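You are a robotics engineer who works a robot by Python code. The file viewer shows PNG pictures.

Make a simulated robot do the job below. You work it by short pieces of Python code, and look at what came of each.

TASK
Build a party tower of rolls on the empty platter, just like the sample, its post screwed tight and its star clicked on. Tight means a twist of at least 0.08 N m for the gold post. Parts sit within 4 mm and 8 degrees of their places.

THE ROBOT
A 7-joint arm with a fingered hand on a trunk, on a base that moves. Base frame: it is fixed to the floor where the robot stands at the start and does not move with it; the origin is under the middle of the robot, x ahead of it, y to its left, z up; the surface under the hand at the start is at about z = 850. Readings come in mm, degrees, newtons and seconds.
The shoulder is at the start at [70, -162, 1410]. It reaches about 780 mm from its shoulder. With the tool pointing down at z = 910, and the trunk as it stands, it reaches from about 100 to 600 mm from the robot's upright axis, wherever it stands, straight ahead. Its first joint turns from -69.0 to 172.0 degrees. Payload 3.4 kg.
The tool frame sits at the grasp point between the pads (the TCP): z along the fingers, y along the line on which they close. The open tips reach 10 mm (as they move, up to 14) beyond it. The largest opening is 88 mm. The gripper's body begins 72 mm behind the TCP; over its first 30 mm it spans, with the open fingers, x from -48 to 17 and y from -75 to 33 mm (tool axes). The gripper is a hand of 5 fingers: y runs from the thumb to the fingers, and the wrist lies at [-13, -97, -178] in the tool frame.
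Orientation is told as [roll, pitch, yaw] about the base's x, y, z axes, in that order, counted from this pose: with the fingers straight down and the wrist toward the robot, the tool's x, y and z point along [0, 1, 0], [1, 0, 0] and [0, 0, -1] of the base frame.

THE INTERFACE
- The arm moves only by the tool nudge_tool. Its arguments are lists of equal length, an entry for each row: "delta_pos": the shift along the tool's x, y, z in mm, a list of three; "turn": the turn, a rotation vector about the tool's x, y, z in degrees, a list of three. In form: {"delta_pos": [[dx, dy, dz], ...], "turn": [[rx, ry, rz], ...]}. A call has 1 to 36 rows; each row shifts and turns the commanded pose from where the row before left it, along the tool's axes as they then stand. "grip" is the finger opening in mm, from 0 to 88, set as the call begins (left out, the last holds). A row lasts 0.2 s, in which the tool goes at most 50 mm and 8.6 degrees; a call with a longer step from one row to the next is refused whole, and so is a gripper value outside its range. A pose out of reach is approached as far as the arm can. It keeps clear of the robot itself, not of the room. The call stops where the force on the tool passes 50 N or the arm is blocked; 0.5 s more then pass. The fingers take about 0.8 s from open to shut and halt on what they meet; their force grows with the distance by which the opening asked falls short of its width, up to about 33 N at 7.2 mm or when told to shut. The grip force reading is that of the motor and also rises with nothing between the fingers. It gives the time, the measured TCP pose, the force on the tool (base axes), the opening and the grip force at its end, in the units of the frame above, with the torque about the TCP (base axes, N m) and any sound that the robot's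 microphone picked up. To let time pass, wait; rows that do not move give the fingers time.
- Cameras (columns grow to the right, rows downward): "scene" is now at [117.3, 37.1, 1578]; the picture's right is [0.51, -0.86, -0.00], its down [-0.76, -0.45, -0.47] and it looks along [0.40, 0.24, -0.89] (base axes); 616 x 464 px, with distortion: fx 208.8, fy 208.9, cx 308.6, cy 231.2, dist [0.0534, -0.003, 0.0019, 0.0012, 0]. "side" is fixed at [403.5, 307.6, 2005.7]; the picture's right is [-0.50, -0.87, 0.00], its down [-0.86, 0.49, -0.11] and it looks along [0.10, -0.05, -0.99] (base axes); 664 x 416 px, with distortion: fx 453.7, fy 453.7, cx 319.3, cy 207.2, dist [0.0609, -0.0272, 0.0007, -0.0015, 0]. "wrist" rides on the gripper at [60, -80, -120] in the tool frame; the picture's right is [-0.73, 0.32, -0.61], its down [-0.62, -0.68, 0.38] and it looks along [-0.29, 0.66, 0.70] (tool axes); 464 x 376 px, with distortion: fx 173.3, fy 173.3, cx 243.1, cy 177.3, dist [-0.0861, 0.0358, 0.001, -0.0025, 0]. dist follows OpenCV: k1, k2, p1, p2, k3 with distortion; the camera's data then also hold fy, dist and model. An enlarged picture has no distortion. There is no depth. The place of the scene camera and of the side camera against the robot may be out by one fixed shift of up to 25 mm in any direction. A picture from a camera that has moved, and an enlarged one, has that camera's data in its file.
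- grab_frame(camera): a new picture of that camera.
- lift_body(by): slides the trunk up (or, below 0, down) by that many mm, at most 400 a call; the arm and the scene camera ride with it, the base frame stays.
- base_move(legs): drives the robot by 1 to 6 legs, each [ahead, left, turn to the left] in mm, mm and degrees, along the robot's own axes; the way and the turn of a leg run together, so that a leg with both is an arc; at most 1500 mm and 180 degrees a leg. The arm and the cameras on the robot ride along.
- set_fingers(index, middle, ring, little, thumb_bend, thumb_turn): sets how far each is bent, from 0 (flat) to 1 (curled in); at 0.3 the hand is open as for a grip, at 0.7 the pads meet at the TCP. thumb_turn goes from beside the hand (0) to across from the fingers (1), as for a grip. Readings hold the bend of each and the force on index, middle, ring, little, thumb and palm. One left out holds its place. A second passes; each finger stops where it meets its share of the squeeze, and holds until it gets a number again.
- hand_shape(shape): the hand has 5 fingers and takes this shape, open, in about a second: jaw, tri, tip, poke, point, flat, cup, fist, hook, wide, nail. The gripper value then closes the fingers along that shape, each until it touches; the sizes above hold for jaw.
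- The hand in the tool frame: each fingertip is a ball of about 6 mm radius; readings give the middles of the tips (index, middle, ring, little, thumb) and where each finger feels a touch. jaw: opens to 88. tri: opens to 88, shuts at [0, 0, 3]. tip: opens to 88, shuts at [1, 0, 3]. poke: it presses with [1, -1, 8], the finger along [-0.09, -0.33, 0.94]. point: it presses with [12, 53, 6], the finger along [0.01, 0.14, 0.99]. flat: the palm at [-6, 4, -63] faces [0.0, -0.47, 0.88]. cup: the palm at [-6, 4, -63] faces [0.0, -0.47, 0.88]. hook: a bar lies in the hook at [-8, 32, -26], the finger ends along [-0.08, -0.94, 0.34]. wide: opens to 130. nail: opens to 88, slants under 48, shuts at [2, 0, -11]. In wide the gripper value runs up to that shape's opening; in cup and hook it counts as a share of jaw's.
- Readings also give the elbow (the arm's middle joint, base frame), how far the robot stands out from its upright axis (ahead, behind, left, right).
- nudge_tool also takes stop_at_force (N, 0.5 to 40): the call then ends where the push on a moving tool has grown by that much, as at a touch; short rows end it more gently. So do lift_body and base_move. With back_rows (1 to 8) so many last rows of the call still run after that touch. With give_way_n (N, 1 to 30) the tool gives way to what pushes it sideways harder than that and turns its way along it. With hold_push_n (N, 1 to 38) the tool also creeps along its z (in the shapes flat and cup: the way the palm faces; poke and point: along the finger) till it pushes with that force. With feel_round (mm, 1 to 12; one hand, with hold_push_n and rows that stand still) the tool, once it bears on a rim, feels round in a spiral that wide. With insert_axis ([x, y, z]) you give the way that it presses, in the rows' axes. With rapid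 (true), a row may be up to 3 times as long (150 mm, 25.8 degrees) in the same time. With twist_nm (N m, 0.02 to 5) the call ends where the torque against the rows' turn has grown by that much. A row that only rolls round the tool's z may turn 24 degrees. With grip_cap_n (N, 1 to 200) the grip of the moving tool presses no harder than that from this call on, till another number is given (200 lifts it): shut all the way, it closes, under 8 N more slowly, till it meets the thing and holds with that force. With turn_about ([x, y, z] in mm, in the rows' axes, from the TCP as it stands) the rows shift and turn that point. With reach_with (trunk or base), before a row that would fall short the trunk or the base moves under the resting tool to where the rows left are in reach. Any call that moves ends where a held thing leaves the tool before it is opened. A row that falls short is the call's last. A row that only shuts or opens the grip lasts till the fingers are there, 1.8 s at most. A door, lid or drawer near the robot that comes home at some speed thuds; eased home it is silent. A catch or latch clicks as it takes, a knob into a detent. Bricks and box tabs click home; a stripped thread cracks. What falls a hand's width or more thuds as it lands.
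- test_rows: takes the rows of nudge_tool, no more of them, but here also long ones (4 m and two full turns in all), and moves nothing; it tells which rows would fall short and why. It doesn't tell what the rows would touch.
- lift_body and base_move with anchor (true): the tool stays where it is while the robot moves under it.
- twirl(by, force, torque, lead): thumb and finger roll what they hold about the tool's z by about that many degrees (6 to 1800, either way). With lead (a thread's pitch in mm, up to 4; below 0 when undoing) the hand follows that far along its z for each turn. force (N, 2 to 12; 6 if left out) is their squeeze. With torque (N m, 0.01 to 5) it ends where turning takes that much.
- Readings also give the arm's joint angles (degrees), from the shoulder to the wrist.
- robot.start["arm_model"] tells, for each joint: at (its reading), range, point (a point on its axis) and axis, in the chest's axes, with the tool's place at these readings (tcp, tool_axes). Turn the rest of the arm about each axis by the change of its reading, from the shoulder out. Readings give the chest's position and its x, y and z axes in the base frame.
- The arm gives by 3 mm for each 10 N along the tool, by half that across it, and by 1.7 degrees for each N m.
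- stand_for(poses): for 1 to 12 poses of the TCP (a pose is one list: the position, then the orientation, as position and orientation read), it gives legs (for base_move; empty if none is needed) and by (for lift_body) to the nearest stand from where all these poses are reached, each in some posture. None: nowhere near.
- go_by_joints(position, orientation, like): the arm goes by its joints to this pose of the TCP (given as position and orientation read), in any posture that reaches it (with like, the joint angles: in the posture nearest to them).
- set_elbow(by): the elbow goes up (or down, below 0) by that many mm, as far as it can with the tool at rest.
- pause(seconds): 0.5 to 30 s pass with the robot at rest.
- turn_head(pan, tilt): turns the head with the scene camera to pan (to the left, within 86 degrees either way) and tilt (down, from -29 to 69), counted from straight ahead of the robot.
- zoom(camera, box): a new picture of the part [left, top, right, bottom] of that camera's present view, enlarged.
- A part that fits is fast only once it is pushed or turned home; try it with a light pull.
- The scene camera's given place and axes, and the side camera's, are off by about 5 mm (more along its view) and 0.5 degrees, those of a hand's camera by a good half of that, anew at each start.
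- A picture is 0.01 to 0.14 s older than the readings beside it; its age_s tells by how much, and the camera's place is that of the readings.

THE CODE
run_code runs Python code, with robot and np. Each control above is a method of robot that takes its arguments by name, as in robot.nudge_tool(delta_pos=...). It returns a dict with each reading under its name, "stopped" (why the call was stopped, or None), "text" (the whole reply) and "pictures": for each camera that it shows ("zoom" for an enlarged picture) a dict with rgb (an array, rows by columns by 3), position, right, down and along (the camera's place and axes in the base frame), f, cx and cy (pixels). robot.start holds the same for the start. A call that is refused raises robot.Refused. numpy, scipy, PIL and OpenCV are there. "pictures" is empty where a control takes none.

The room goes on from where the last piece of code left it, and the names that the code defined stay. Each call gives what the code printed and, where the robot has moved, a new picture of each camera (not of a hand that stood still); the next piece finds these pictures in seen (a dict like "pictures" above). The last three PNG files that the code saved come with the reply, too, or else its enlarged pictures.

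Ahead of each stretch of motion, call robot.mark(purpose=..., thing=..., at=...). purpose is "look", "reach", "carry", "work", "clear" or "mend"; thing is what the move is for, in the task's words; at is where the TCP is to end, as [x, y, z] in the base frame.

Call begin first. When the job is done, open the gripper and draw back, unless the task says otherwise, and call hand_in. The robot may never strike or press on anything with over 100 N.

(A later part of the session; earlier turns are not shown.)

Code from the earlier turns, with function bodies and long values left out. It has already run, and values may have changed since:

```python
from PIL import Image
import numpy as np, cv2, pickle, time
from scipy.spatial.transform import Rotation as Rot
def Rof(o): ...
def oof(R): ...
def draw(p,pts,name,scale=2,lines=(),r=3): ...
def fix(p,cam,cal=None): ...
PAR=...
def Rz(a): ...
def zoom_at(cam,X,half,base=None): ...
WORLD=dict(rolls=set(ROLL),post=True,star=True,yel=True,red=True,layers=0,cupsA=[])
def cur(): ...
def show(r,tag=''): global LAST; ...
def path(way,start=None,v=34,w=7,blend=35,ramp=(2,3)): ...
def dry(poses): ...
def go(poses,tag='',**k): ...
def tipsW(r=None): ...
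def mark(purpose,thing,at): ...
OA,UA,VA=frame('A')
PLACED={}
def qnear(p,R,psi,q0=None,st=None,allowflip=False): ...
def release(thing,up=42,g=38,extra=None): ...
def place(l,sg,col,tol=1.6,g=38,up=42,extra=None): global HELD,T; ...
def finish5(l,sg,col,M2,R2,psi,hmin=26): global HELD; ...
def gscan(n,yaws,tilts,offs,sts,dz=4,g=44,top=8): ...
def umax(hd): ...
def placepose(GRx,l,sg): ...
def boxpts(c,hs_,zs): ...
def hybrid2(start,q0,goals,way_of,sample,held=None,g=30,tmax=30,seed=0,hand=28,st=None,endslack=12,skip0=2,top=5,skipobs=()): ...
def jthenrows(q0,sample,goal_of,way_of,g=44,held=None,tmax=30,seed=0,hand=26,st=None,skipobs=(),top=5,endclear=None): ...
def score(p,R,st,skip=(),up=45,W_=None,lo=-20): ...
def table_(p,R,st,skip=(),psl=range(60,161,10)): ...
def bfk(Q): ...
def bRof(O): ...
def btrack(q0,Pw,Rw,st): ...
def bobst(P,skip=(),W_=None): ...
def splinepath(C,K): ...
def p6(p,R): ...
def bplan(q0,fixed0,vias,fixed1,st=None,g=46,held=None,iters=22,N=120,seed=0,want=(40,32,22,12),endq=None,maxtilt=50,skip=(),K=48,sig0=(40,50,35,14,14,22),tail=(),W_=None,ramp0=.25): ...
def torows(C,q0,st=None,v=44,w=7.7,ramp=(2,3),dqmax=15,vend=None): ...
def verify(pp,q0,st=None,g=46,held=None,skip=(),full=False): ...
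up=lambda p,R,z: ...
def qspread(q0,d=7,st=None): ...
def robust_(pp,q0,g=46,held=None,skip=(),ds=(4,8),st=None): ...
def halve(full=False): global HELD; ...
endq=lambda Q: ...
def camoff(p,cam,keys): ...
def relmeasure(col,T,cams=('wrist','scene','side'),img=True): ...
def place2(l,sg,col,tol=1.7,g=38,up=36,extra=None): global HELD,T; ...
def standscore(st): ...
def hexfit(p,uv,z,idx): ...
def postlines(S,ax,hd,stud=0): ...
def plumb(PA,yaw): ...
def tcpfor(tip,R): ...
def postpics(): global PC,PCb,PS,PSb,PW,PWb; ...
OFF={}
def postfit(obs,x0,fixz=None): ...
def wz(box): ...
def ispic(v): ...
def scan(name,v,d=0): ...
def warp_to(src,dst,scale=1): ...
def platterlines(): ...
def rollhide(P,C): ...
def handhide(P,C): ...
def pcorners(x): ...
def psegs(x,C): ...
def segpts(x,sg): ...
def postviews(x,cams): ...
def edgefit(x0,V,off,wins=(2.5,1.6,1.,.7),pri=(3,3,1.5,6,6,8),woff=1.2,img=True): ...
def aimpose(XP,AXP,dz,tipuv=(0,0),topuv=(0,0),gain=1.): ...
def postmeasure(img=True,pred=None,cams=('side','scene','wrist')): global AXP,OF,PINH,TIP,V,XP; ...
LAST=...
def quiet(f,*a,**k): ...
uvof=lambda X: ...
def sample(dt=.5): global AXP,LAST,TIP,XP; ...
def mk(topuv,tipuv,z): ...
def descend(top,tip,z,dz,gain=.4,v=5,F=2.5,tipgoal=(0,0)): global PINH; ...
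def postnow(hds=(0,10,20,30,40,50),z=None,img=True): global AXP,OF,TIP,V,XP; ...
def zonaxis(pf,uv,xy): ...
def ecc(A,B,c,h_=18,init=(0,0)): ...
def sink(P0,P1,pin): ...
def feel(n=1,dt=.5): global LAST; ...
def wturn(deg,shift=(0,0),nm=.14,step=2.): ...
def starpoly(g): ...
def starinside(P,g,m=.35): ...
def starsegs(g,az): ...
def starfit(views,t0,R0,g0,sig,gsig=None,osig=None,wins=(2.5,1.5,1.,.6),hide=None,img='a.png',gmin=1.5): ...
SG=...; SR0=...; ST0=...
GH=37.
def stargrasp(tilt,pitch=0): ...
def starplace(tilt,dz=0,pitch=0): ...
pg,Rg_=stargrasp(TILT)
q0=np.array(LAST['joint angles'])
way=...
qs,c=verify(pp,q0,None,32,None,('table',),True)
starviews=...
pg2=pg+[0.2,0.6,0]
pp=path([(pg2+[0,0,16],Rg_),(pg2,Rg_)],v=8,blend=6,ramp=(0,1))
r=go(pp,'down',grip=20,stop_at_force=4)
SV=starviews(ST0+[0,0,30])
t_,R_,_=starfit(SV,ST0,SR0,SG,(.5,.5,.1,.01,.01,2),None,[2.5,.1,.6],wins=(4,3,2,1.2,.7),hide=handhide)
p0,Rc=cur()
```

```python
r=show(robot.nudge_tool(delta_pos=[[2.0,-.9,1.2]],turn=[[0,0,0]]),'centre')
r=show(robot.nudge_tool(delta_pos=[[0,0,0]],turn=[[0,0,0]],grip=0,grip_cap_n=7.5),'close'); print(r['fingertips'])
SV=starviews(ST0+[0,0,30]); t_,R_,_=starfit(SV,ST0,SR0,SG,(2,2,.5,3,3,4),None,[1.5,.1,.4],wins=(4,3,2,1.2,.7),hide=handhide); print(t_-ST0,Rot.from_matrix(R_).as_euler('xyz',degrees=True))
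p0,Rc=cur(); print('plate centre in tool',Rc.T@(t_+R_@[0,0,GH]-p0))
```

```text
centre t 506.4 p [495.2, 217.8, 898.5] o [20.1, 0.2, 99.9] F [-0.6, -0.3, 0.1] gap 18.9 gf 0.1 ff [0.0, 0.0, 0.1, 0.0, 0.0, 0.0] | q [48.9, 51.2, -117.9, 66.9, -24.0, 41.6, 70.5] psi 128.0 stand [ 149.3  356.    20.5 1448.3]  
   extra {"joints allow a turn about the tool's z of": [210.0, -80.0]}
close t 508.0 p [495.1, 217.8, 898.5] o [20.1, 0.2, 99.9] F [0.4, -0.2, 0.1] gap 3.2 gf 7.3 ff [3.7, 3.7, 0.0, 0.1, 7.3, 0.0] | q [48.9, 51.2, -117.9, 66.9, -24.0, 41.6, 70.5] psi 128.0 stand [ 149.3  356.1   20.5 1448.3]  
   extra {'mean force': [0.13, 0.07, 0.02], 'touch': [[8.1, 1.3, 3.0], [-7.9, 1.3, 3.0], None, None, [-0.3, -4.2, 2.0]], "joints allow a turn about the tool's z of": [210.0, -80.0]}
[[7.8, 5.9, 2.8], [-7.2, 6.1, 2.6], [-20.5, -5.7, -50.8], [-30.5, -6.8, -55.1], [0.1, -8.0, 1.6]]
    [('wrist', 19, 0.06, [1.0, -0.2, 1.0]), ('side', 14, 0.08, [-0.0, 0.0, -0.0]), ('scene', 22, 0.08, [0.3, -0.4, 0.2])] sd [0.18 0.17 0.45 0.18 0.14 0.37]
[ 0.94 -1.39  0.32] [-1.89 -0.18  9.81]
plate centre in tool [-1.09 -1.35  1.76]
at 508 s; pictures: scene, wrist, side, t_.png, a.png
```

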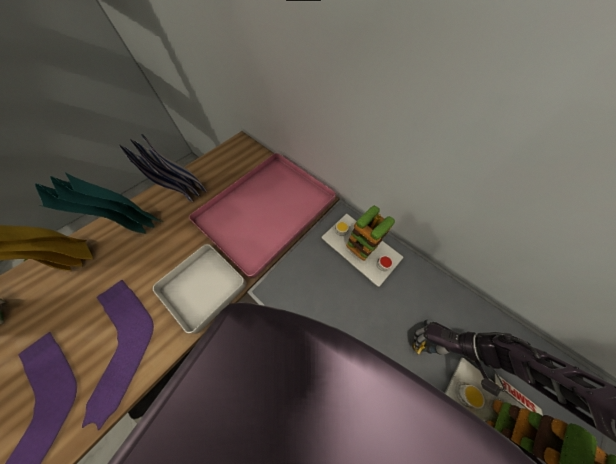

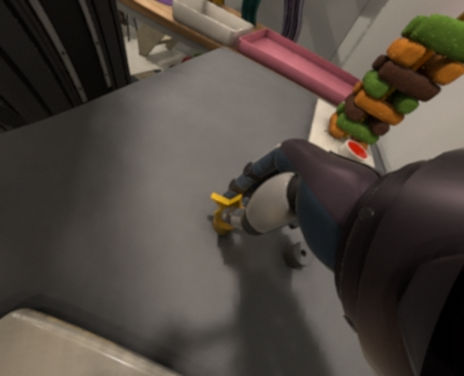

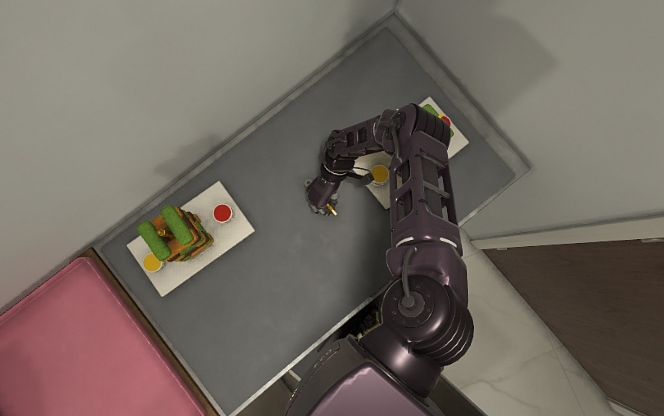

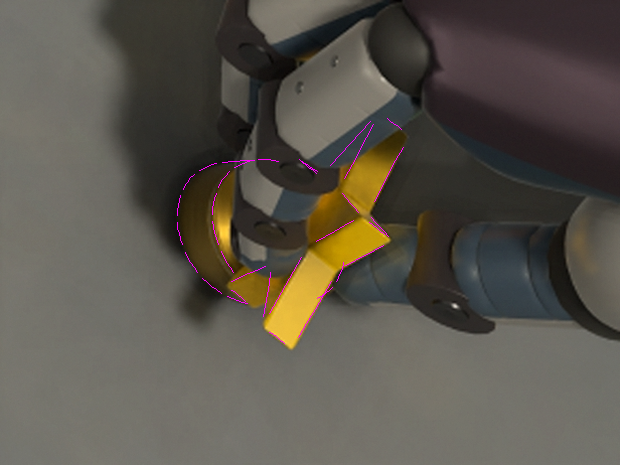

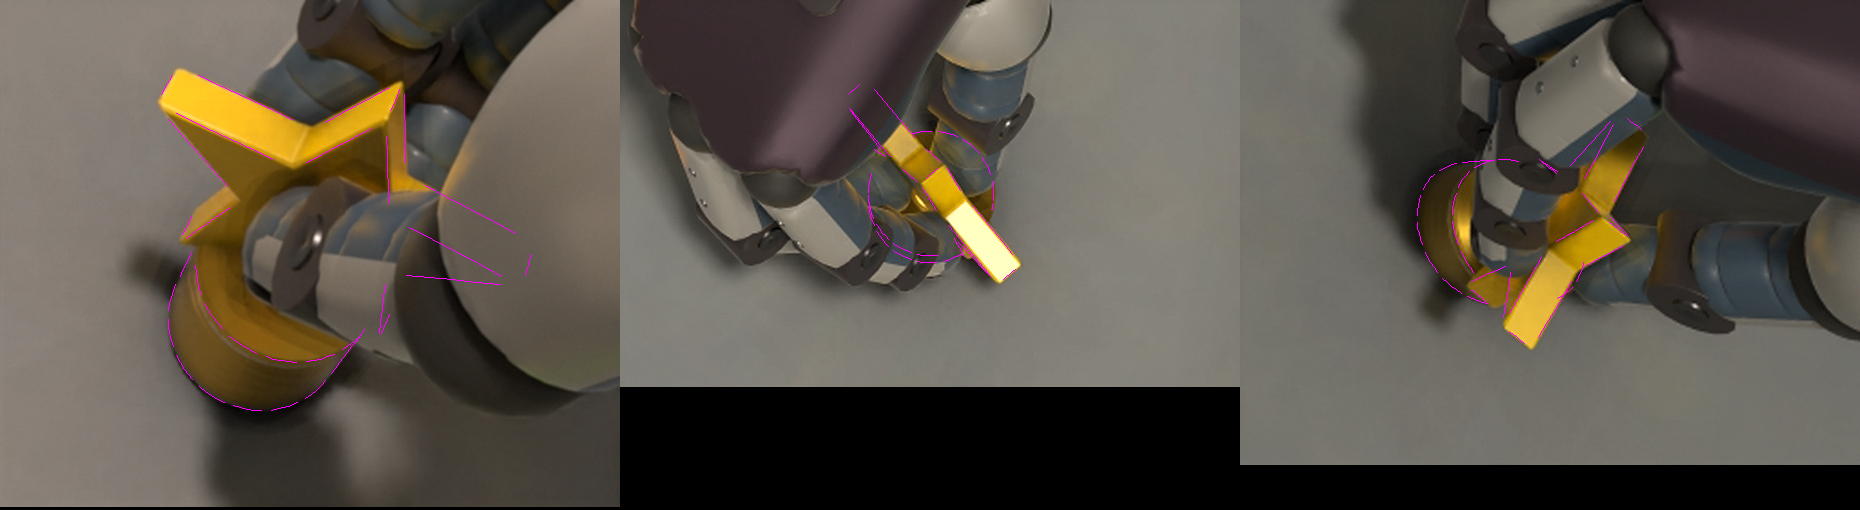

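```python
HS_=(Rc.T@(t_-p0),Rc.T@R_); SHOULDER=1091.8
def startool(dz,H=None,du=0,dv=0):
    t,Q=H or HS_; R=Rz(PAR['Ah']-90)@Q.T; return np.r_[OA[:2],SHOULDER+dz]+du*UA+dv*VA-R@t,R
SSP=np.array([[0,0,7,13],[0,0,34,12],[17,0,40,7],[-17,0,40,7],[0,0,51,7],[11,0,19,6],[-11,0,19,6]],float); HSP=np.c_[SSP[:,:3]@HS_[1].T+HS_[0],SSP[:,3]]
ph,Rh=startool(24); print(ph,oof(Rh)); WORLD['star']=False
q0=np.array(LAST['joint angles']); best=[]
for seed,vias in [(1,[[520,300,1040,20,0,75],[570,450,1170,20,0,35]]),(2,[[530,330,1060,20,-10,65],[580,480,1190,20,-5,25]])]:
    pl=bplan(qspread(q0,5),[p6(p0,Rc),up(p0,Rc,30),up(p0,Rc,70)],vias,[up(ph,Rh,42),up(ph,Rh,20),up(ph,Rh,0)],None,8,HSP,skip=('table','post'),tail=[up(ph,Rh,-20)],want=(50,35,28,12),seed=seed,sig0=(25,30,25,8,8,15),maxtilt=35)
    pp=torows(pl['C'],q0,v=38,w=7); qs,c=verify(pp,q0,None,8,HSP,('table',),True); robust_(pp,q0,8,HSP,('table',),ds=(5,10)); best.append(pp); dry(pp)
```

```text
[ 608.88  556.04 1154.87] [20.27 -1.69  6.2 ]
J 23.3 vias [[551.0, 335.0, 1008.0, 21.0, -4.0, 64.0], [618.0, 456.0, 1129.0, 31.0, -7.0, 36.0]] qend [  89.   20. -122.  110.   29.  -64.  137.]
18 rows len 489 arm 71 sample 0 hand 5 post 17 self 68 joint 15 dq 11 q6 1 qend [  91.   21. -120.  112.   31.  -65.  136.]
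0 [495. 218. 911.] [ 20.   0. 100.] [  51.   53. -119.   71.  -25.   40.   72.] 71 sample 74 sample 116
1 [496. 220. 936.] [20.  0. 99.] [  56.   57. -122.   78.  -28.   39.   77.] 76 sample 78 sample 120
2 [505. 238. 966.] [20. -1. 94.] [  62.   60. -123.   86.  -28.   35.   84.] 91 sstar 95 sample 123
3 [516. 261. 980.] [21. -1. 87.] [  64.   61. -123.   89.  -26.   30.   89.] 102 sstar 111 sample 124
4 [527. 284. 992.] [21. -2. 80.] [  65.   61. -122.   92.  -24.   25.   93.] 114 sstar 127 sample 124
5 [ 539.  308. 1005.] [22. -3. 73.] [  66.   61. -122.   95.  -22.   19.   98.] 127 sstar 131 platter 124
6 [ 552.  334. 1020.] [22. -4. 66.] [  69.   60. -122.   99.  -19.   13.  103.] 141 sstar 127 platter 123
7 [ 565.  360. 1039.] [24. -5. 59.] [  72.   59. -123.  102.  -16.    6.  108.] 159 sstar 116 s8- 122
8 [ 579.  387. 1062.] [25. -5. 53.] [  76.   57. -125.  105.  -12.   -1.  113.] 166 wallB 98 s8- 120
9 [ 591.  414. 1085.] [27. -6. 46.] [  80.   54. -126.  108.   -7.   -8.  117.] 164 wallB 79 s8- 117
10 [ 602.  441. 1110.] [28. -6. 39.] [  84.   51. -127.  112.   -2.  -17.  120.] 164 wallB 54 s8- 113
11 [ 608.  467. 1132.] [27. -6. 32.] [  88.   47. -126.  115.    5.  -28.  123.] 169 wallB 39 s8- 108
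12 [ 611.  491. 1151.] [26. -5. 26.] [  91.   42. -125.  118.   12.  -39.  126.] 176 wallB 39 s8- 101
13 [ 612.  514. 1166.] [25. -4. 19.] [  93.   36. -123.  119.   20.  -50.  129.] 181 wallB 31 post 91
14 [ 611.  535. 1178.] [23. -3. 13.] [  95.   29. -121.  118.   28.  -59.  132.] 171 wallB 30 post 81
15 [ 609.  551. 1181.] [21. -2.  8.] [  95.   24. -120.  115.   33.  -64.  134.] 165 wallB 31 post 72
16 [ 609.  556. 1164.] [20. -2.  6.] [  93.   21. -120.  113.   33.  -66.  136.] 164 wallB 15 post 69
17 [ 609.  556. 1155.] [20. -2.  6.] [  91.   21. -120.  112.   31.  -65.  136.] 164 wallB 5 post 68
  psi-5 18 rows len 489 arm 69 sample 0 hand 5 post 17 self 62 joint 14 dq 10 q6 1 qend [  98.   17. -128.  112.   32.  -61.  144.]
  psi+5 18 rows len 489 arm 71 sample 0 hand 5 post 17 self 72 joint 11 dq 12 q6 1 qend [  85.   24. -112.  112.   30.  -69.  129.]
  psi-10 18 rows len 489 arm 68 sample 0 hand 5 post 17 self 53 joint 7 dq 12 q6 1 qend [ 104.   11. -137.  112.   32.  -56.  154.]
  psi+10 18 rows len 489 arm 71 sample 0 hand 5 post 17 self 75 joint 8 dq 13 q6 1 qend [  79.   26. -105.  112.   29.  -72.  123.]
every row is in reach
J 23.4 vias [[543.0, 368.0, 1020.0, 25.0, -8.0, 58.0], [617.0, 483.0, 1154.0, 27.0, -2.0, 29.0]] qend [  89.   20. -121.  110.   29.  -65.  137.]
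18 rows len 492 arm 71 sample 0 hand 5 post 17 self 69 joint 15 dq 10 q6 4 qend [  91.   21. -120.  112.   31.  -66.  136.]
0 [495. 218. 911.] [ 20.   0. 100.] [  51.   53. -119.   71.  -25.   40.   72.] 71 sample 74 sample 116
1 [496. 221. 936.] [20.  0. 99.] [  56.   57. -122.   78.  -28.   39.   77.] 76 sample 78 sample 120
2 [502. 240. 965.] [21. -1. 94.] [  61.   60. -123.   86.  -28.   35.   83.] 91 sstar 95 sample 123
3 [510. 265. 980.] [21. -2. 87.] [  62.   61. -122.   89.  -25.   31.   88.] 101 sstar 110 sample 124
4 [519. 290. 993.] [22. -4. 80.] [  63.   61. -121.   93.  -22.   25.   92.] 112 sstar 126 sample 124
5 [ 528.  315. 1005.] [23. -5. 73.] [  64.   61. -120.   96.  -20.   19.   96.] 124 sstar 127 platter 124
6 [ 538.  340. 1019.] [24. -5. 66.] [  66.   60. -120.  100.  -17.   12.  100.] 137 sstar 122 platter 123
7 [ 549.  366. 1036.] [24. -6. 59.] [  69.   59. -121.  104.  -14.    4.  105.] 154 sstar 110 s8- 122
8 [ 562.  392. 1057.] [25. -6. 53.] [  74.   57. -123.  108.  -10.   -5.  109.] 178 sstar 90 s8- 120
9 [ 575.  418. 1081.] [26. -5. 46.] [  79.   54. -126.  112.   -4.  -13.  113.] 180 wallB 72 s8- 116
10 [ 588.  443. 1106.] [26. -4. 39.] [  85.   50. -127.  115.    3.  -22.  116.] 176 wallB 50 s8- 112
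11 [ 600.  468. 1131.] [26. -3. 32.] [  89.   46. -127.  117.   11.  -30.  119.] 173 wallB 38 s8- 106
12 [ 608.  492. 1153.] [25. -3. 26.] [  92.   41. -125.  118.   18.  -40.  122.] 174 wallB 42 s8- 99
13 [ 611.  515. 1171.] [24. -2. 19.] [  94.   35. -123.  118.   25.  -49.  126.] 179 wallB 33 post 90
14 [ 611.  537. 1182.] [22. -2. 12.] [  95.   29. -120.  117.   31.  -59.  130.] 170 wallB 34 post 80
15 [ 609.  552. 1182.] [21. -2.  7.] [  95.   23. -119.  115.   34.  -65.  133.] 165 wallB 33 post 72
16 [ 609.  556. 1164.] [20. -2.  6.] [  92.   22. -119.  113.   33.  -66.  135.] 164 wallB 15 post 69
17 [ 609.  556. 1155.] [20. -2.  6.] [  91.   21. -120.  112.   31.  -66.  136.] 164 wallB 5 post 69
  psi-5 18 rows len 492 arm 69 sample 0 hand 5 post 17 self 63 joint 13 dq 9 q6 4 qend [  97.   18. -128.  112.   32.  -61.  143.]
  psi+5 18 rows len 492 arm 71 sample 0 hand 5 post 17 self 72 joint 11 dq 10 q6 4 qend [  85.   24. -112.  112.   30.  -69.  129.]
  psi-10 18 rows len 492 arm 68 sample 0 hand 5 post 17 self 55 joint 7 dq 11 q6 5 qend [ 103.   12. -136.  112.   32.  -57.  152.]
  psi+10 18 rows len 492 arm 71 sample 0 hand 5 post 17 self 75 joint 8 dq 11 q6 4 qend [  79.   26. -105.  112.   29.  -72.  123.]
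every row is in reach
at 508 s; pictures: scene, wrist, side
```

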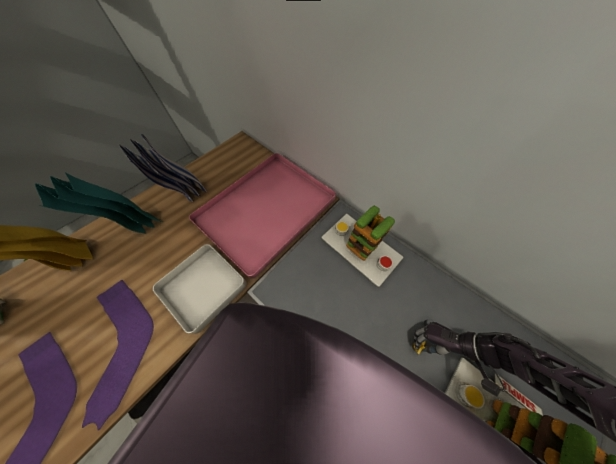

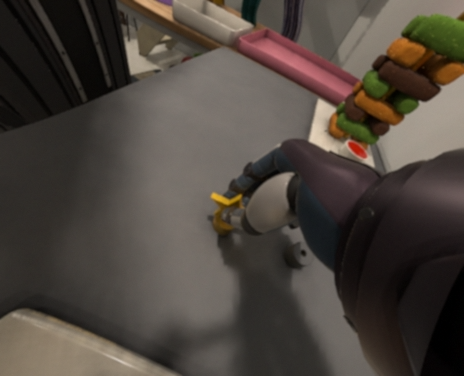

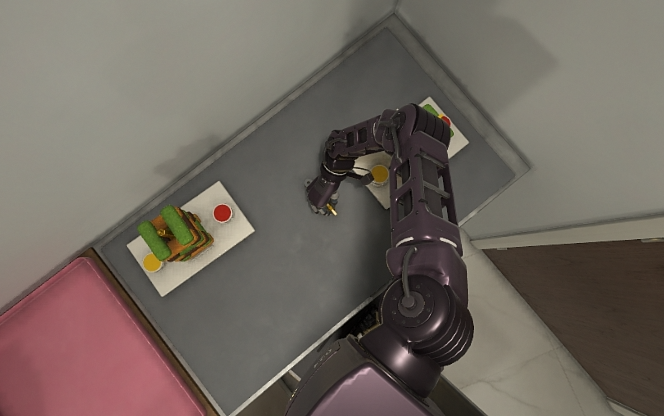

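```python
r=show(robot.nudge_tool(delta_pos=[[0,0,0]]*6,turn=[[0,0,0]]*6,grip=0,grip_cap_n=14),'squeeze'); print(r['fingertips'])
SV=starviews(ST0+[0,0,30]); t_,R_,_=starfit(SV,t_,R_,SG,(2,2,1,3,3,4),None,[1.5,.1,.4],wins=(4,3,2,1.2,.7),hide=handhide); print(t_-ST0,Rot.from_matrix(R_).as_euler('xyz',degrees=True))
p0,Rc=cur(); print('plate centre in tool',Rc.T@(t_+R_@[0,0,GH]-p0))
tw_,Rw_,_=starfit(SV[:1],t_,R_,SG,(3,3,3,3,3,4),None,[1e-3],wins=(3,2,1.2,.7),hide=handhide,img=None); print('wrist only',tw_-t_,Rot.from_matrix(Rw_).as_euler('xyz',degrees=True))
```

```text
squeeze t 509.3 p [495.2, 217.8, 898.5] o [20.1, 0.2, 99.9] F [1.3, -0.8, -0.2] gap 2.1 gf 13.8 ff [6.6, 6.0, 0.0, 0.0, 12.7, 0.0] | q [48.9, 51.2, -117.9, 66.9, -24.0, 41.6, 70.5] psi 128.0 stand [ 149.3  356.    20.5 1448.3]  
   extra {'mean force': [0.09, 0.08, -0.06], 'touch': [[6.9, 2.7, 3.0], [-8.6, 2.2, 2.5], None, None, [-0.3, -4.3, 1.6]], "joints allow a turn about the tool's z of": [210.0, -80.0]}
[[6.5, 6.2, 3.3], [-8.4, 4.7, 2.8], [-21.4, -5.4, -55.2], [-30.7, -5.1, -59.2], [0.0, -7.0, 1.7]]
    [('wrist', 19, 0.06, [1.1, -0.1, 0.2]), ('side', 21, 0.23, [-0.0, 0.0, -0.0]), ('scene', 18, 0.07, [0.1, -0.3, 0.1])] sd [0.18 0.19 0.71 0.2  0.14 0.37]
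[ 1.77 -2.84  0.9 ] [-4.44 -1.3   5.93]
plate centre in tool [-0.88 -1.21  1.32]
    [('wrist', 19, 0.06, [0.0, -0.0, 0.0])] sd [0.15 0.41 1.11 0.61 0.21 0.95]
wrist only [ 1.   -0.09  0.23] [-4.81 -1.15  7.04]
at 509 s; pictures: scene, wrist, side, t_.png, a.png
```

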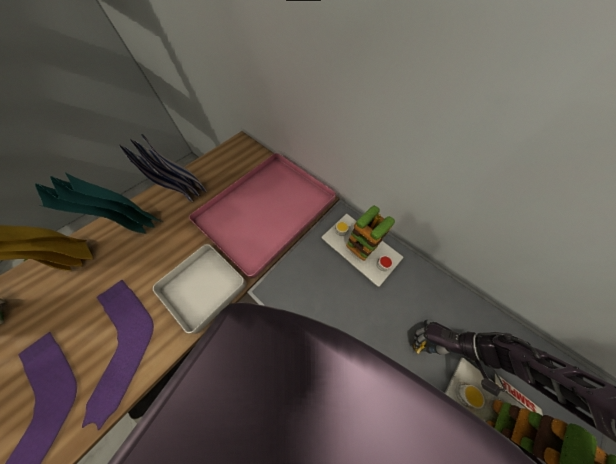

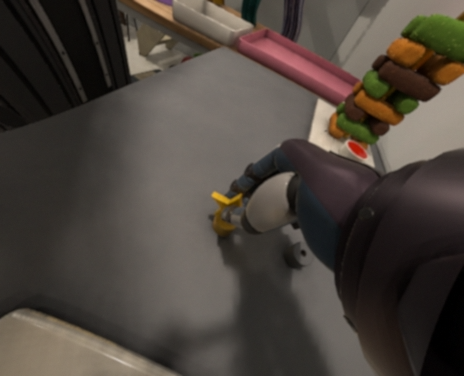

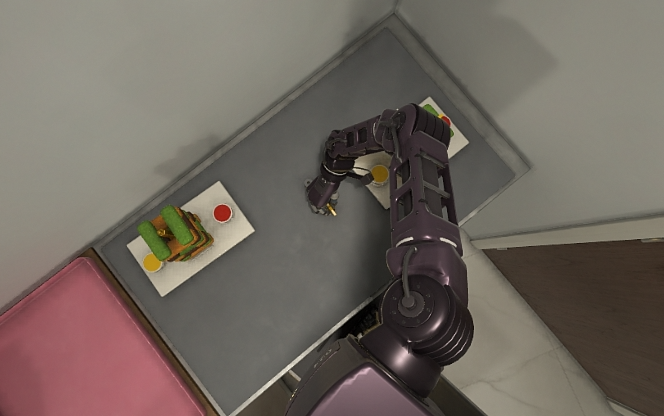

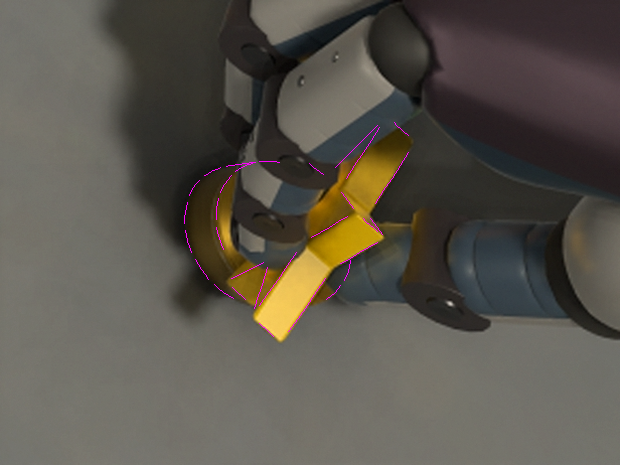

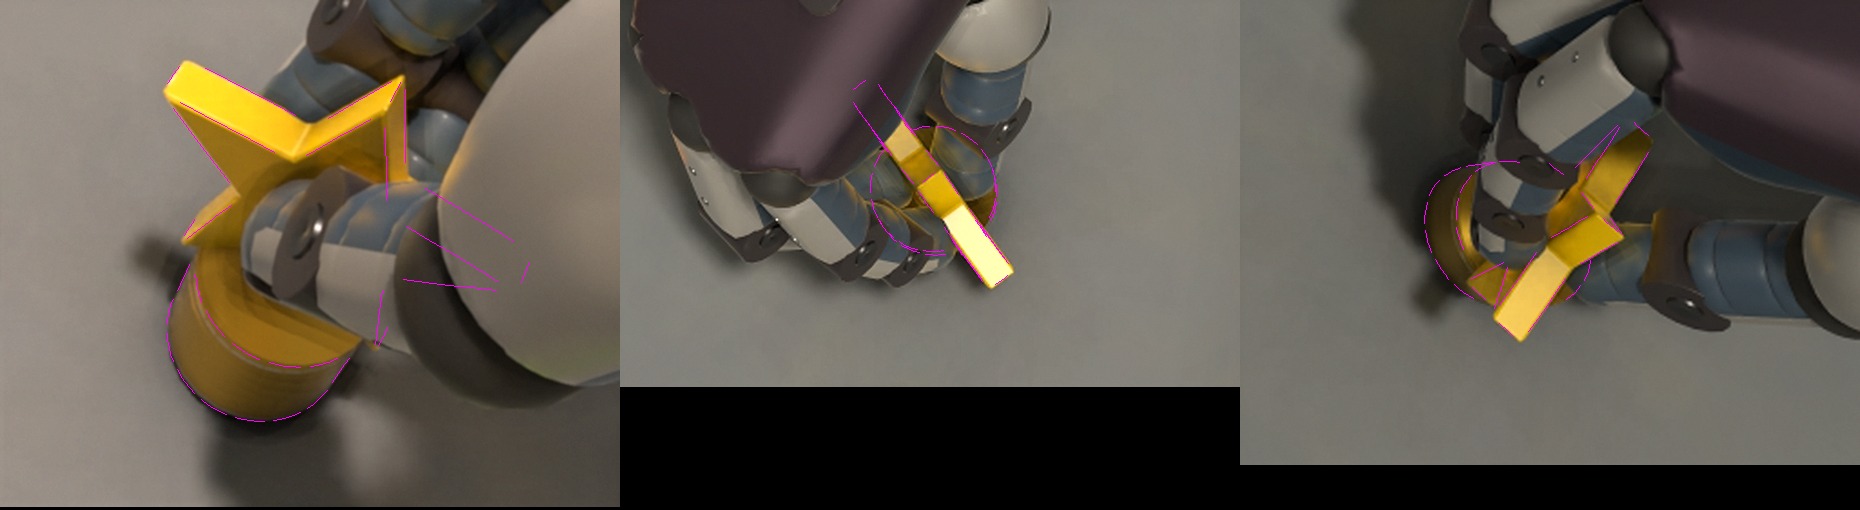

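```python
print(cur())
print(t_, R_)
print(HS_)
print(len(best[1]))
for p_,R__ in best[1]:
    print(np.round(p_,1), np.round(oof(R__),1))
```

```text
(array([495.2, 217.8, 898.5]), array([[-0.93, -0.17, -0.34],
       [-0.16,  0.99, -0.06],
       [ 0.34, -0.  , -0.94]]))
[496.9  213.91 860.08] [[ 0.99 -0.1  -0.03]
 [ 0.1   0.99  0.07]
 [ 0.02 -0.08  1.  ]]
(array([-13.91,  -2.44,  36.45]), array([[-0.94, -0.01,  0.35],
       [-0.  ,  1.  ,  0.03],
       [-0.35,  0.03, -0.94]]))
18
[495.1 217.9 911. ] [20.1  0.2 99.9]
[496.  220.6 935.8] [20.2  0.  99.1]
[502.3 240.3 965. ] [20.8 -1.1 93.7]
[510.2 264.8 980.3] [21.5 -2.4 86.9]
[518.5 289.6 992.8] [22.2 -3.6 80.1]
[ 527.6  314.7 1005.4] [22.9 -4.6 73.3]
[ 537.7  340.1 1019.4] [23.6 -5.4 66.4]
[ 549.   366.  1036.3] [24.4 -5.8 59.5]
[ 562.   392.3 1057.3] [25.  -5.8 52.5]
[ 575.4  418.  1081. ] [25.6 -5.2 45.8]
[ 588.4  443.  1105.9] [25.9 -4.4 39.2]
[ 599.9  468.  1131.2] [25.8 -3.5 32.5]
[ 607.7  492.2 1153.4] [25.1 -2.7 25.7]
[ 611.   515.  1170.7] [23.9 -2.2 19. ]
[ 610.8  536.6 1182.3] [22.1 -1.9 12.3]
[ 609.3  552.2 1182.1] [20.6 -1.7  7.4]
[ 608.9  556.  1164.2] [20.3 -1.7  6.2]
[ 608.9  556.  1154.9] [20.3 -1.7  6.2]
at 509 s; pictures: none, as the robot has not moved
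```

```python
p0,Rc=cur()
vs_=starviews(t_+R_@np.array([0,0,28.]),('wrist','side','scene'),40)
try:
    t2_,R2_,_=starfit(vs_,t_,R_,SG,[2,2,2,3,3,3],None,[.05,2,2],hide=handhide,img='a.png')
    print(np.round(t2_,1),np.round(Rot.from_matrix(R2_).as_euler('xyz',degrees=True),1))
except Exception as e:
    print('err',e)
HS_=(Rc.T@(t_-p0),Rc.T@R_)
for dz in (24,12,0):
    pp_,RR_=startool(dz)
    print(dz,np.round(pp_,1),np.round(oof(RR_),1))
```

```text
    [('wrist', 19, 0.08, [0.0, 0.0, 0.0]), ('side', 19, 0.17, [-1.1, -0.1, -0.0]), ('scene', 17, 0.07, [-0.7, -0.6, -0.5])] sd [0.14 0.36 0.73 0.25 0.15 0.39]
[497.9 213.9 860.1] [-4.6 -1.3  5.9]
24 [ 608.7  556.  1154.4] [21.1 -4.3 10.1]
12 [ 608.7  556.  1142.4] [21.1 -4.3 10.1]
0 [ 608.7  556.  1130.4] [21.1 -4.3 10.1]
at 509 s; pictures: t_.png, a.png
```

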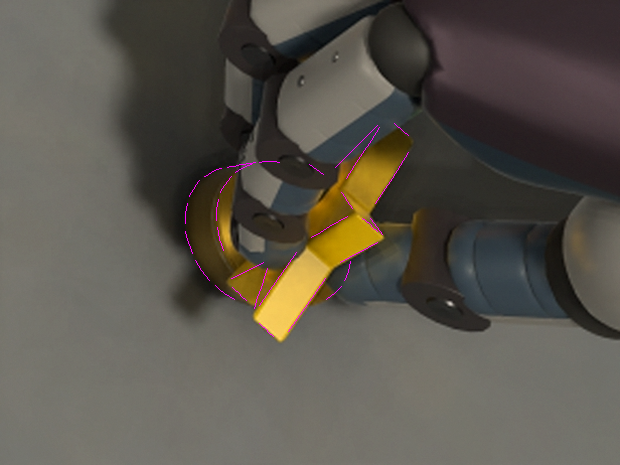

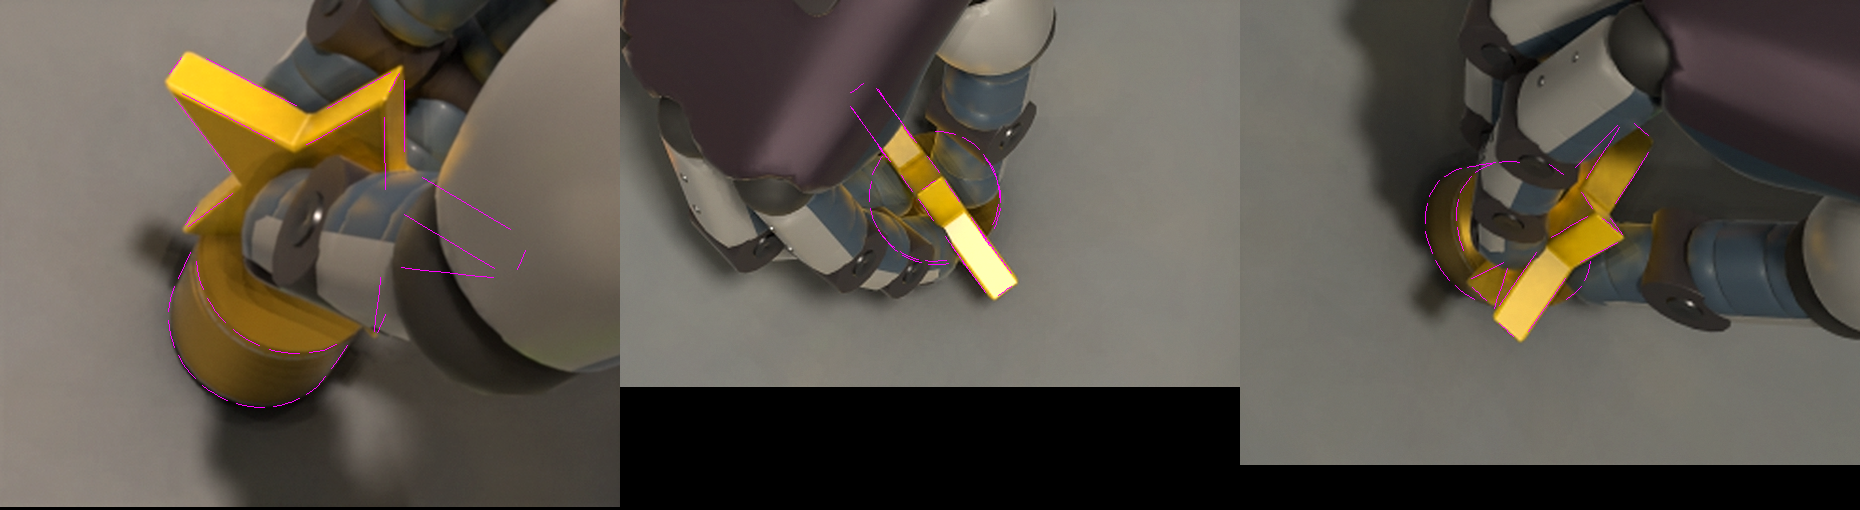

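```python
t_,R_=t2_,R2_
HS_=(Rc.T@(t_-p0),Rc.T@R_)
ph2,Rh2=startool(24)
pe_,Re_=best[1][-1]
dv_=Rot.from_matrix(Re_.T@Rh2).as_rotvec(); dp_=ph2-pe_
n_=len(best[1]); pp2=[]
for i,(p_,R__) in enumerate(best[1]):
    s_=np.clip((i-1)/(n_-4),0,1)
    pp2.append((p_+dp_*s_,R__@Rot.from_rotvec(dv_*s_).as_matrix()))
print(np.round(ph2,1),np.round(oof(Rh2),1))
qs_,c_=verify(pp2,LAST['joint angles'],None,8,HSP,('star',),True)
dry(pp2)
```

```text
[ 608.6  557.1 1154.5] [21.  -4.5 10.1]
18 rows len 492 arm 71 sample 0 hand 5 post 17 self 72 joint 15 dq 10 q6 2 qend [  88.   24. -117.  113.   25.  -65.  132.]
0 [495. 218. 911.] [ 20.   0. 100.] [  51.   53. -119.   71.  -25.   40.   72.] 71 sample 7 table 116
1 [496. 221. 936.] [20.  0. 99.] [  56.   57. -122.   78.  -28.   39.   77.] 76 sample 32 table 120
2 [502. 240. 965.] [21. -1. 94.] [  61.   60. -123.   85.  -28.   35.   83.] 91 sstar 61 table 123
3 [510. 265. 980.] [22. -3. 87.] [  62.   61. -122.   89.  -25.   32.   87.] 101 sstar 76 table 124
4 [518. 290. 993.] [22. -4. 81.] [  63.   61. -120.   92.  -22.   27.   91.] 111 sstar 88 table 124
5 [ 528.  315. 1005.] [23. -5. 74.] [  63.   61. -119.   96.  -19.   21.   94.] 122 sstar 101 table 124
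6 [ 538.  340. 1019.] [24. -6. 68.] [  64.   60. -118.   99.  -17.   14.   98.] 134 sstar 115 table 123
7 [ 549.  366. 1036.] [25. -7. 61.] [  66.   59. -118.  103.  -14.    6.  102.] 150 sstar 110 s8- 122
8 [ 562.  393. 1057.] [25. -7. 54.] [  71.   58. -120.  107.  -10.   -2.  107.] 172 sstar 90 s8- 121
9 [ 575.  419. 1081.] [26. -7. 48.] [  77.   55. -123.  111.   -5.  -11.  110.] 177 wallB 72 s8- 118
10 [ 588.  444. 1106.] [26. -6. 42.] [  82.   51. -124.  114.    1.  -19.  113.] 174 wallB 49 s8- 114
11 [ 600.  469. 1131.] [26. -6. 35.] [  86.   47. -124.  116.    8.  -28.  116.] 172 wallB 36 s8- 108
12 [ 607.  493. 1153.] [26. -5. 29.] [  89.   43. -122.  118.   15.  -38.  119.] 174 wallB 41 s8- 102
13 [ 611.  516. 1170.] [25. -5. 22.] [  91.   37. -120.  118.   20.  -48.  123.] 180 wallB 32 post 94
14 [ 611.  538. 1182.] [23. -5. 16.] [  92.   31. -118.  118.   26.  -58.  127.] 173 wallB 33 post 84
15 [ 609.  553. 1182.] [21. -5. 11.] [  92.   26. -116.  116.   29.  -65.  130.] 167 wallB 32 post 76
16 [ 609.  557. 1164.] [21. -4. 10.] [  89.   24. -117.  114.   27.  -66.  131.] 166 wallB 14 post 73
17 [ 609.  557. 1154.] [21. -4. 10.] [  88.   24. -117.  113.   25.  -65.  132.] 166 wallB 5 post 72
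every row is in reach
at 509 s; pictures: scene, wrist, side
```

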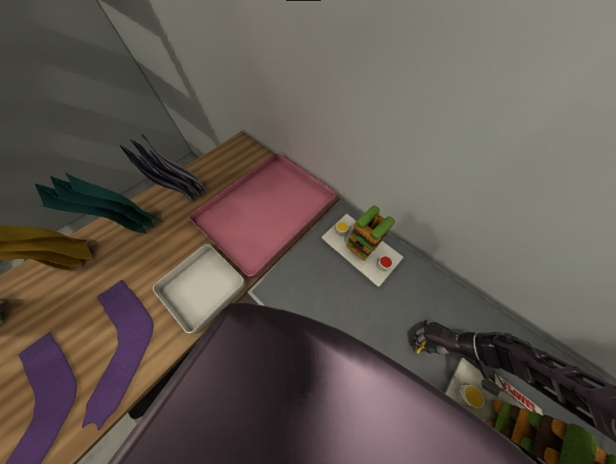

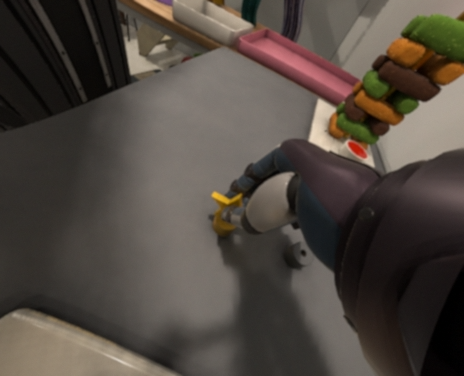

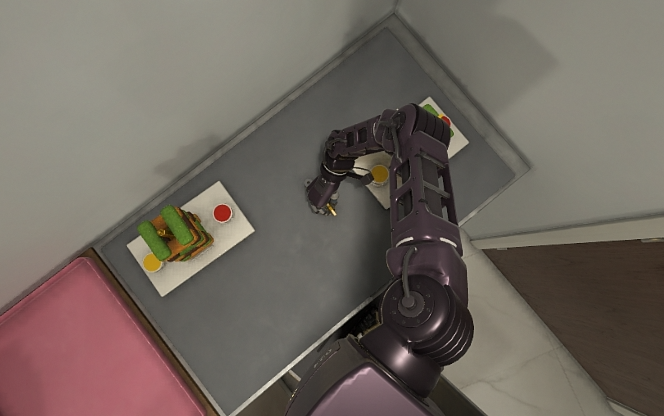

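```python
mark('carry','star',startool(0)[0])
r=go(pp2,'carry star')
```

```text
carry star t 513.9 p [612.3, 554.0, 1156.1] o [21.3, -4.2, 9.7] F [-0.4, -0.4, -0.1] gap 1.6 gf 14.2 ff [7.2, 6.4, 0.0, 0.0, 13.6, 0.0] | q [86.6, 24.8, -116.6, 112.4, 24.8, -65.2, 131.0] psi 112.0 stand [ 148.1  357.3   20.5 1454.7]  
   extra {'touch': [[7.3, 3.8, 3.0], [-9.4, 1.1, 3.6], None, None, [0.1, -4.0, 2.0]], "joints allow a turn about the tool's z of": [80.0, -360.0]}
at 514 s; pictures: scene, wrist, side
```

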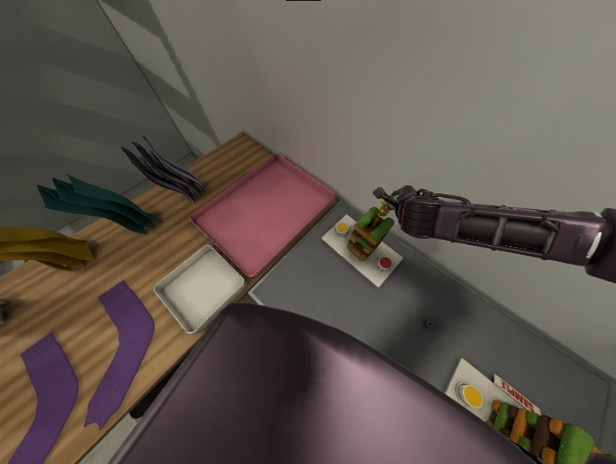

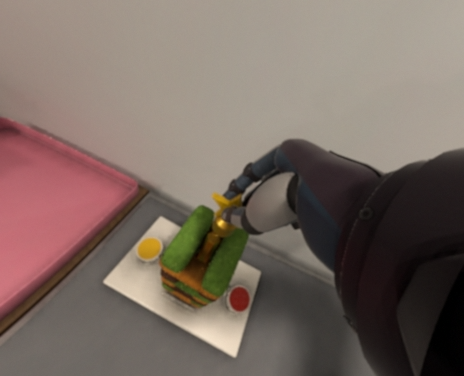

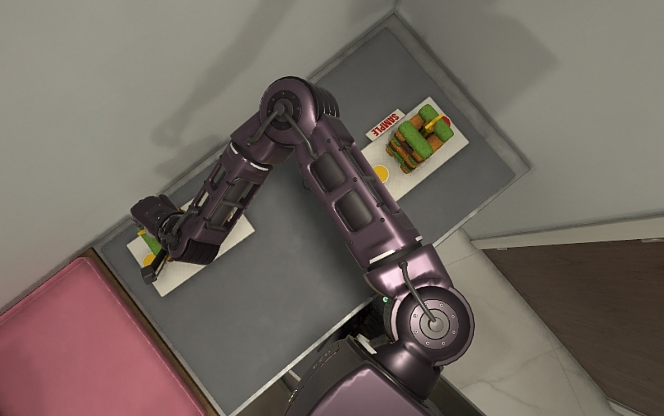

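```python
p0,Rc=cur()
tp_=p0+Rc@HS_[0]; Rp_=Rc@HS_[1]
print(np.round(tp_,1),np.round(Rot.from_matrix(Rp_).as_euler('xyz',degrees=True),1))
vs_=starviews(np.r_[OA[:2],1122.],('wrist','scene'),45)
t3_,R3_,_=starfit(vs_,tp_,Rp_,SG,[2,2,2,4,4,4],None,[.05,2],hide=handhide,img='a.png')
print(np.round(t3_,1),np.round(Rot.from_matrix(R3_).as_euler('xyz',degrees=True),1))
for c_,p_,o_ in vs_:
    Image.fromarray(np.clip(p_['rgb']*1.2,0,255).astype('uint8')).resize((p_['rgb'].shape[1]*2,p_['rgb'].shape[0]*2),Image.LANCZOS).save(c_+'_z.png')
```

```text
[ 611.1  552.6 1117.4] [ -0.3   0.2 -84.3]
    [('wrist', 13, 0.04, [-0.0, -0.0, -0.0]), ('scene', 19, 0.05, [1.0, 0.2, 0.9])] sd [0.56 0.16 1.28 0.26 0.54 1.33]
[ 610.2  552.3 1118.1] [ -0.8  -0.3 -83.5]
at 514 s; pictures: a.png, wrist_z.png, scene_z.png
```

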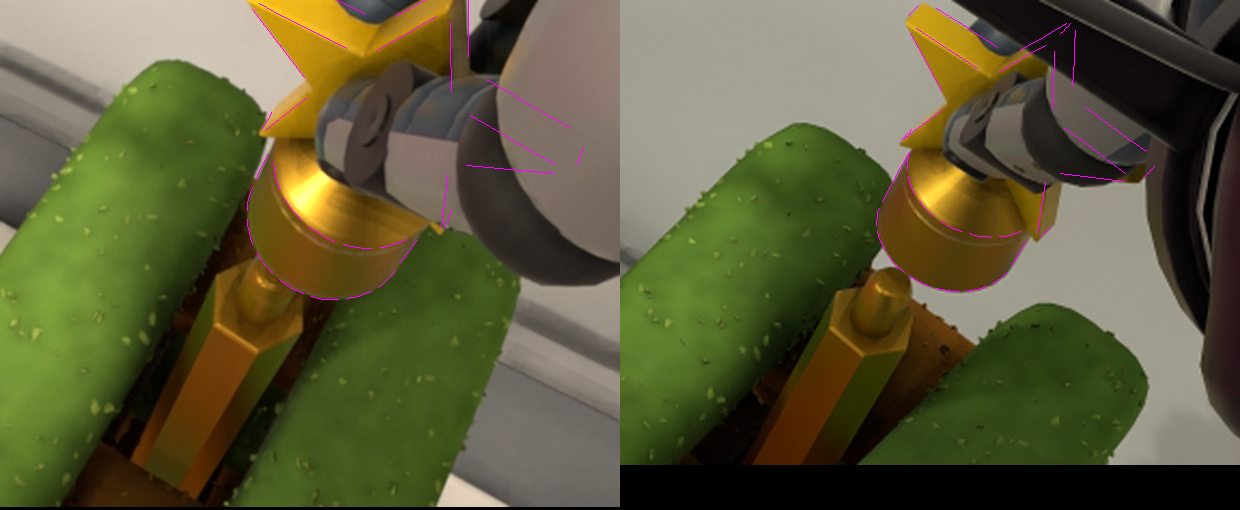

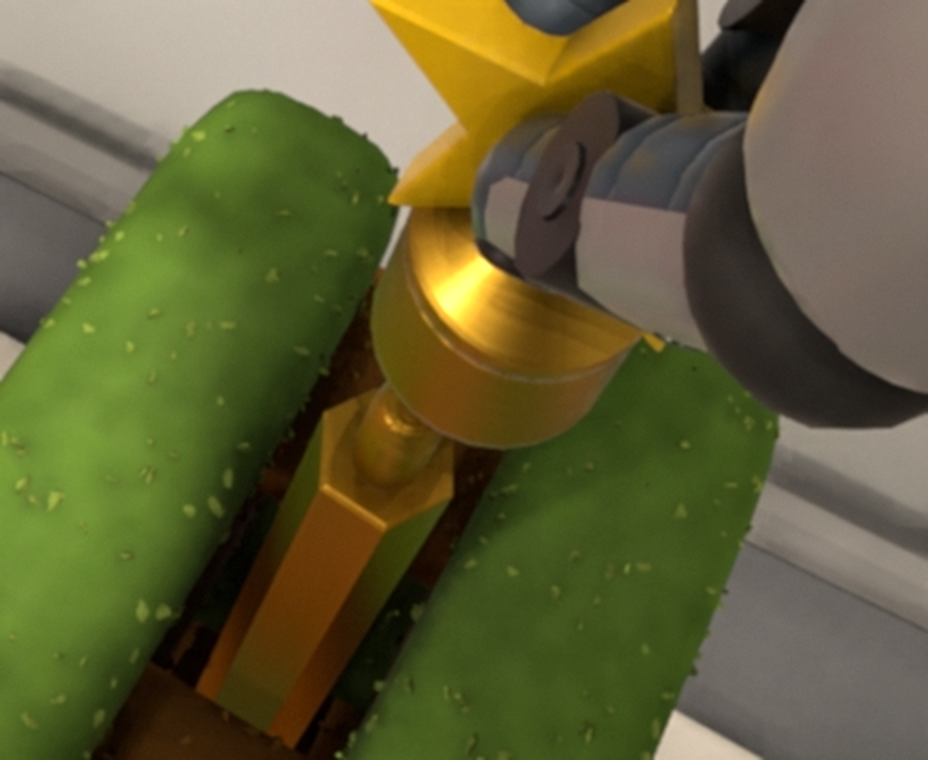

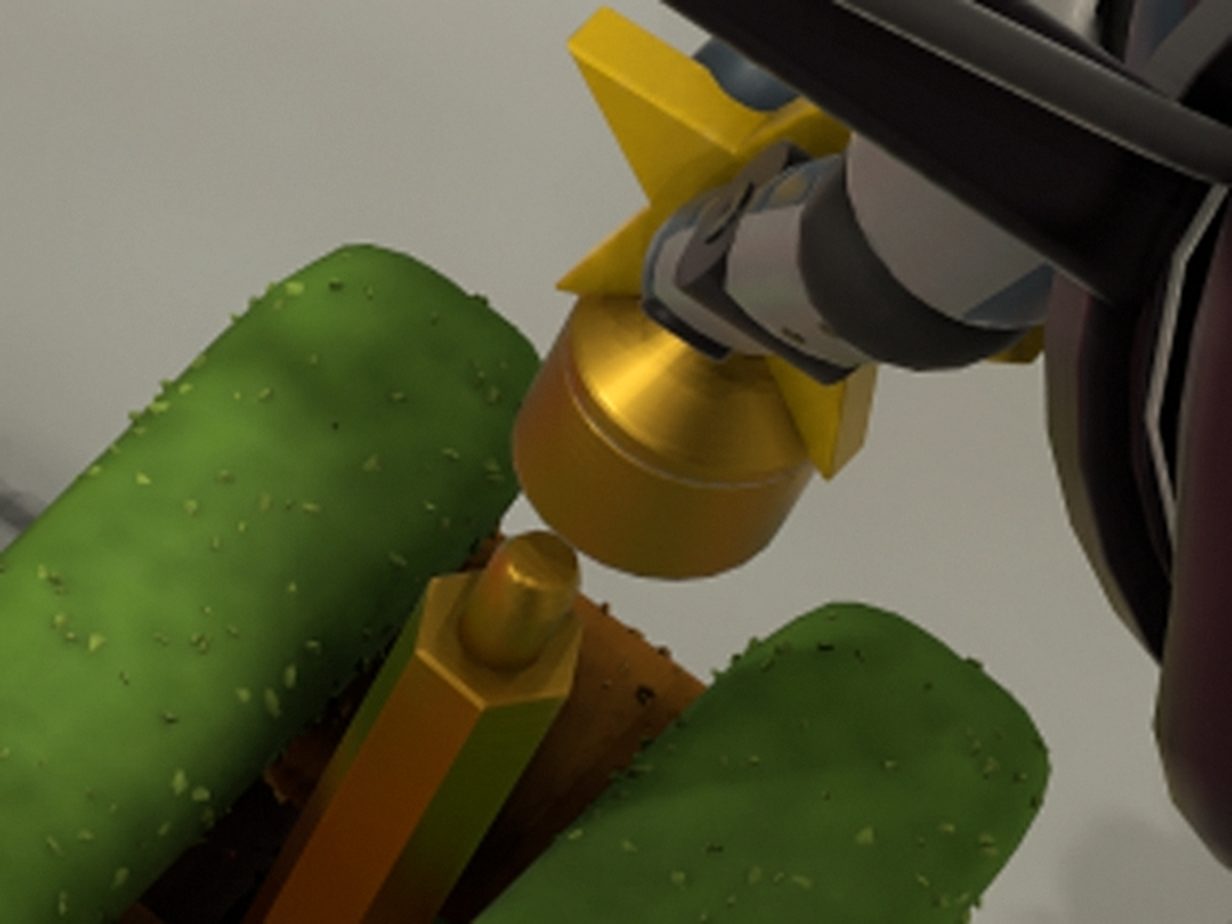

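```python
keys=[k for k in PLACED if int(k[1])>=6]
pw_=zoom_at('wrist',np.r_[OA[:2],1045],80); pc_=zoom_at('scene',np.r_[OA[:2],1045],80)
ow_,e1_=camoff(pw_,'wrist',keys); oc_,e2_=camoff(pc_,'scene',keys)
print('wrist off',np.round(ow_,2),e1_,'scene off',np.round(oc_,2),e2_,'OFF',OFF['scene'])
L_=postlines(np.r_[OA[:2],SHOULDER],[0,0,1],32)
ims=[]
for (c_,p_,o_),off in zip(vs_,(ow_,oc_-OFF['scene'][0])):
    q_=dict(p_); q_['rgb']=np.clip(p_['rgb']*1.3,0,255).astype('uint8')
    draw(q_,[],c_+'_z.png',2,[l+off for l in L_])
```

```text
wrist off [ 0.03 -0.13 -6.35] 0.3 scene off [-0.6   0.31  0.3 ] 0.42 OFF (array([-0.38,  0.02,  0.6 ]), 0.38)
at 514 s; pictures: wrist_z.png, scene_z.png
```

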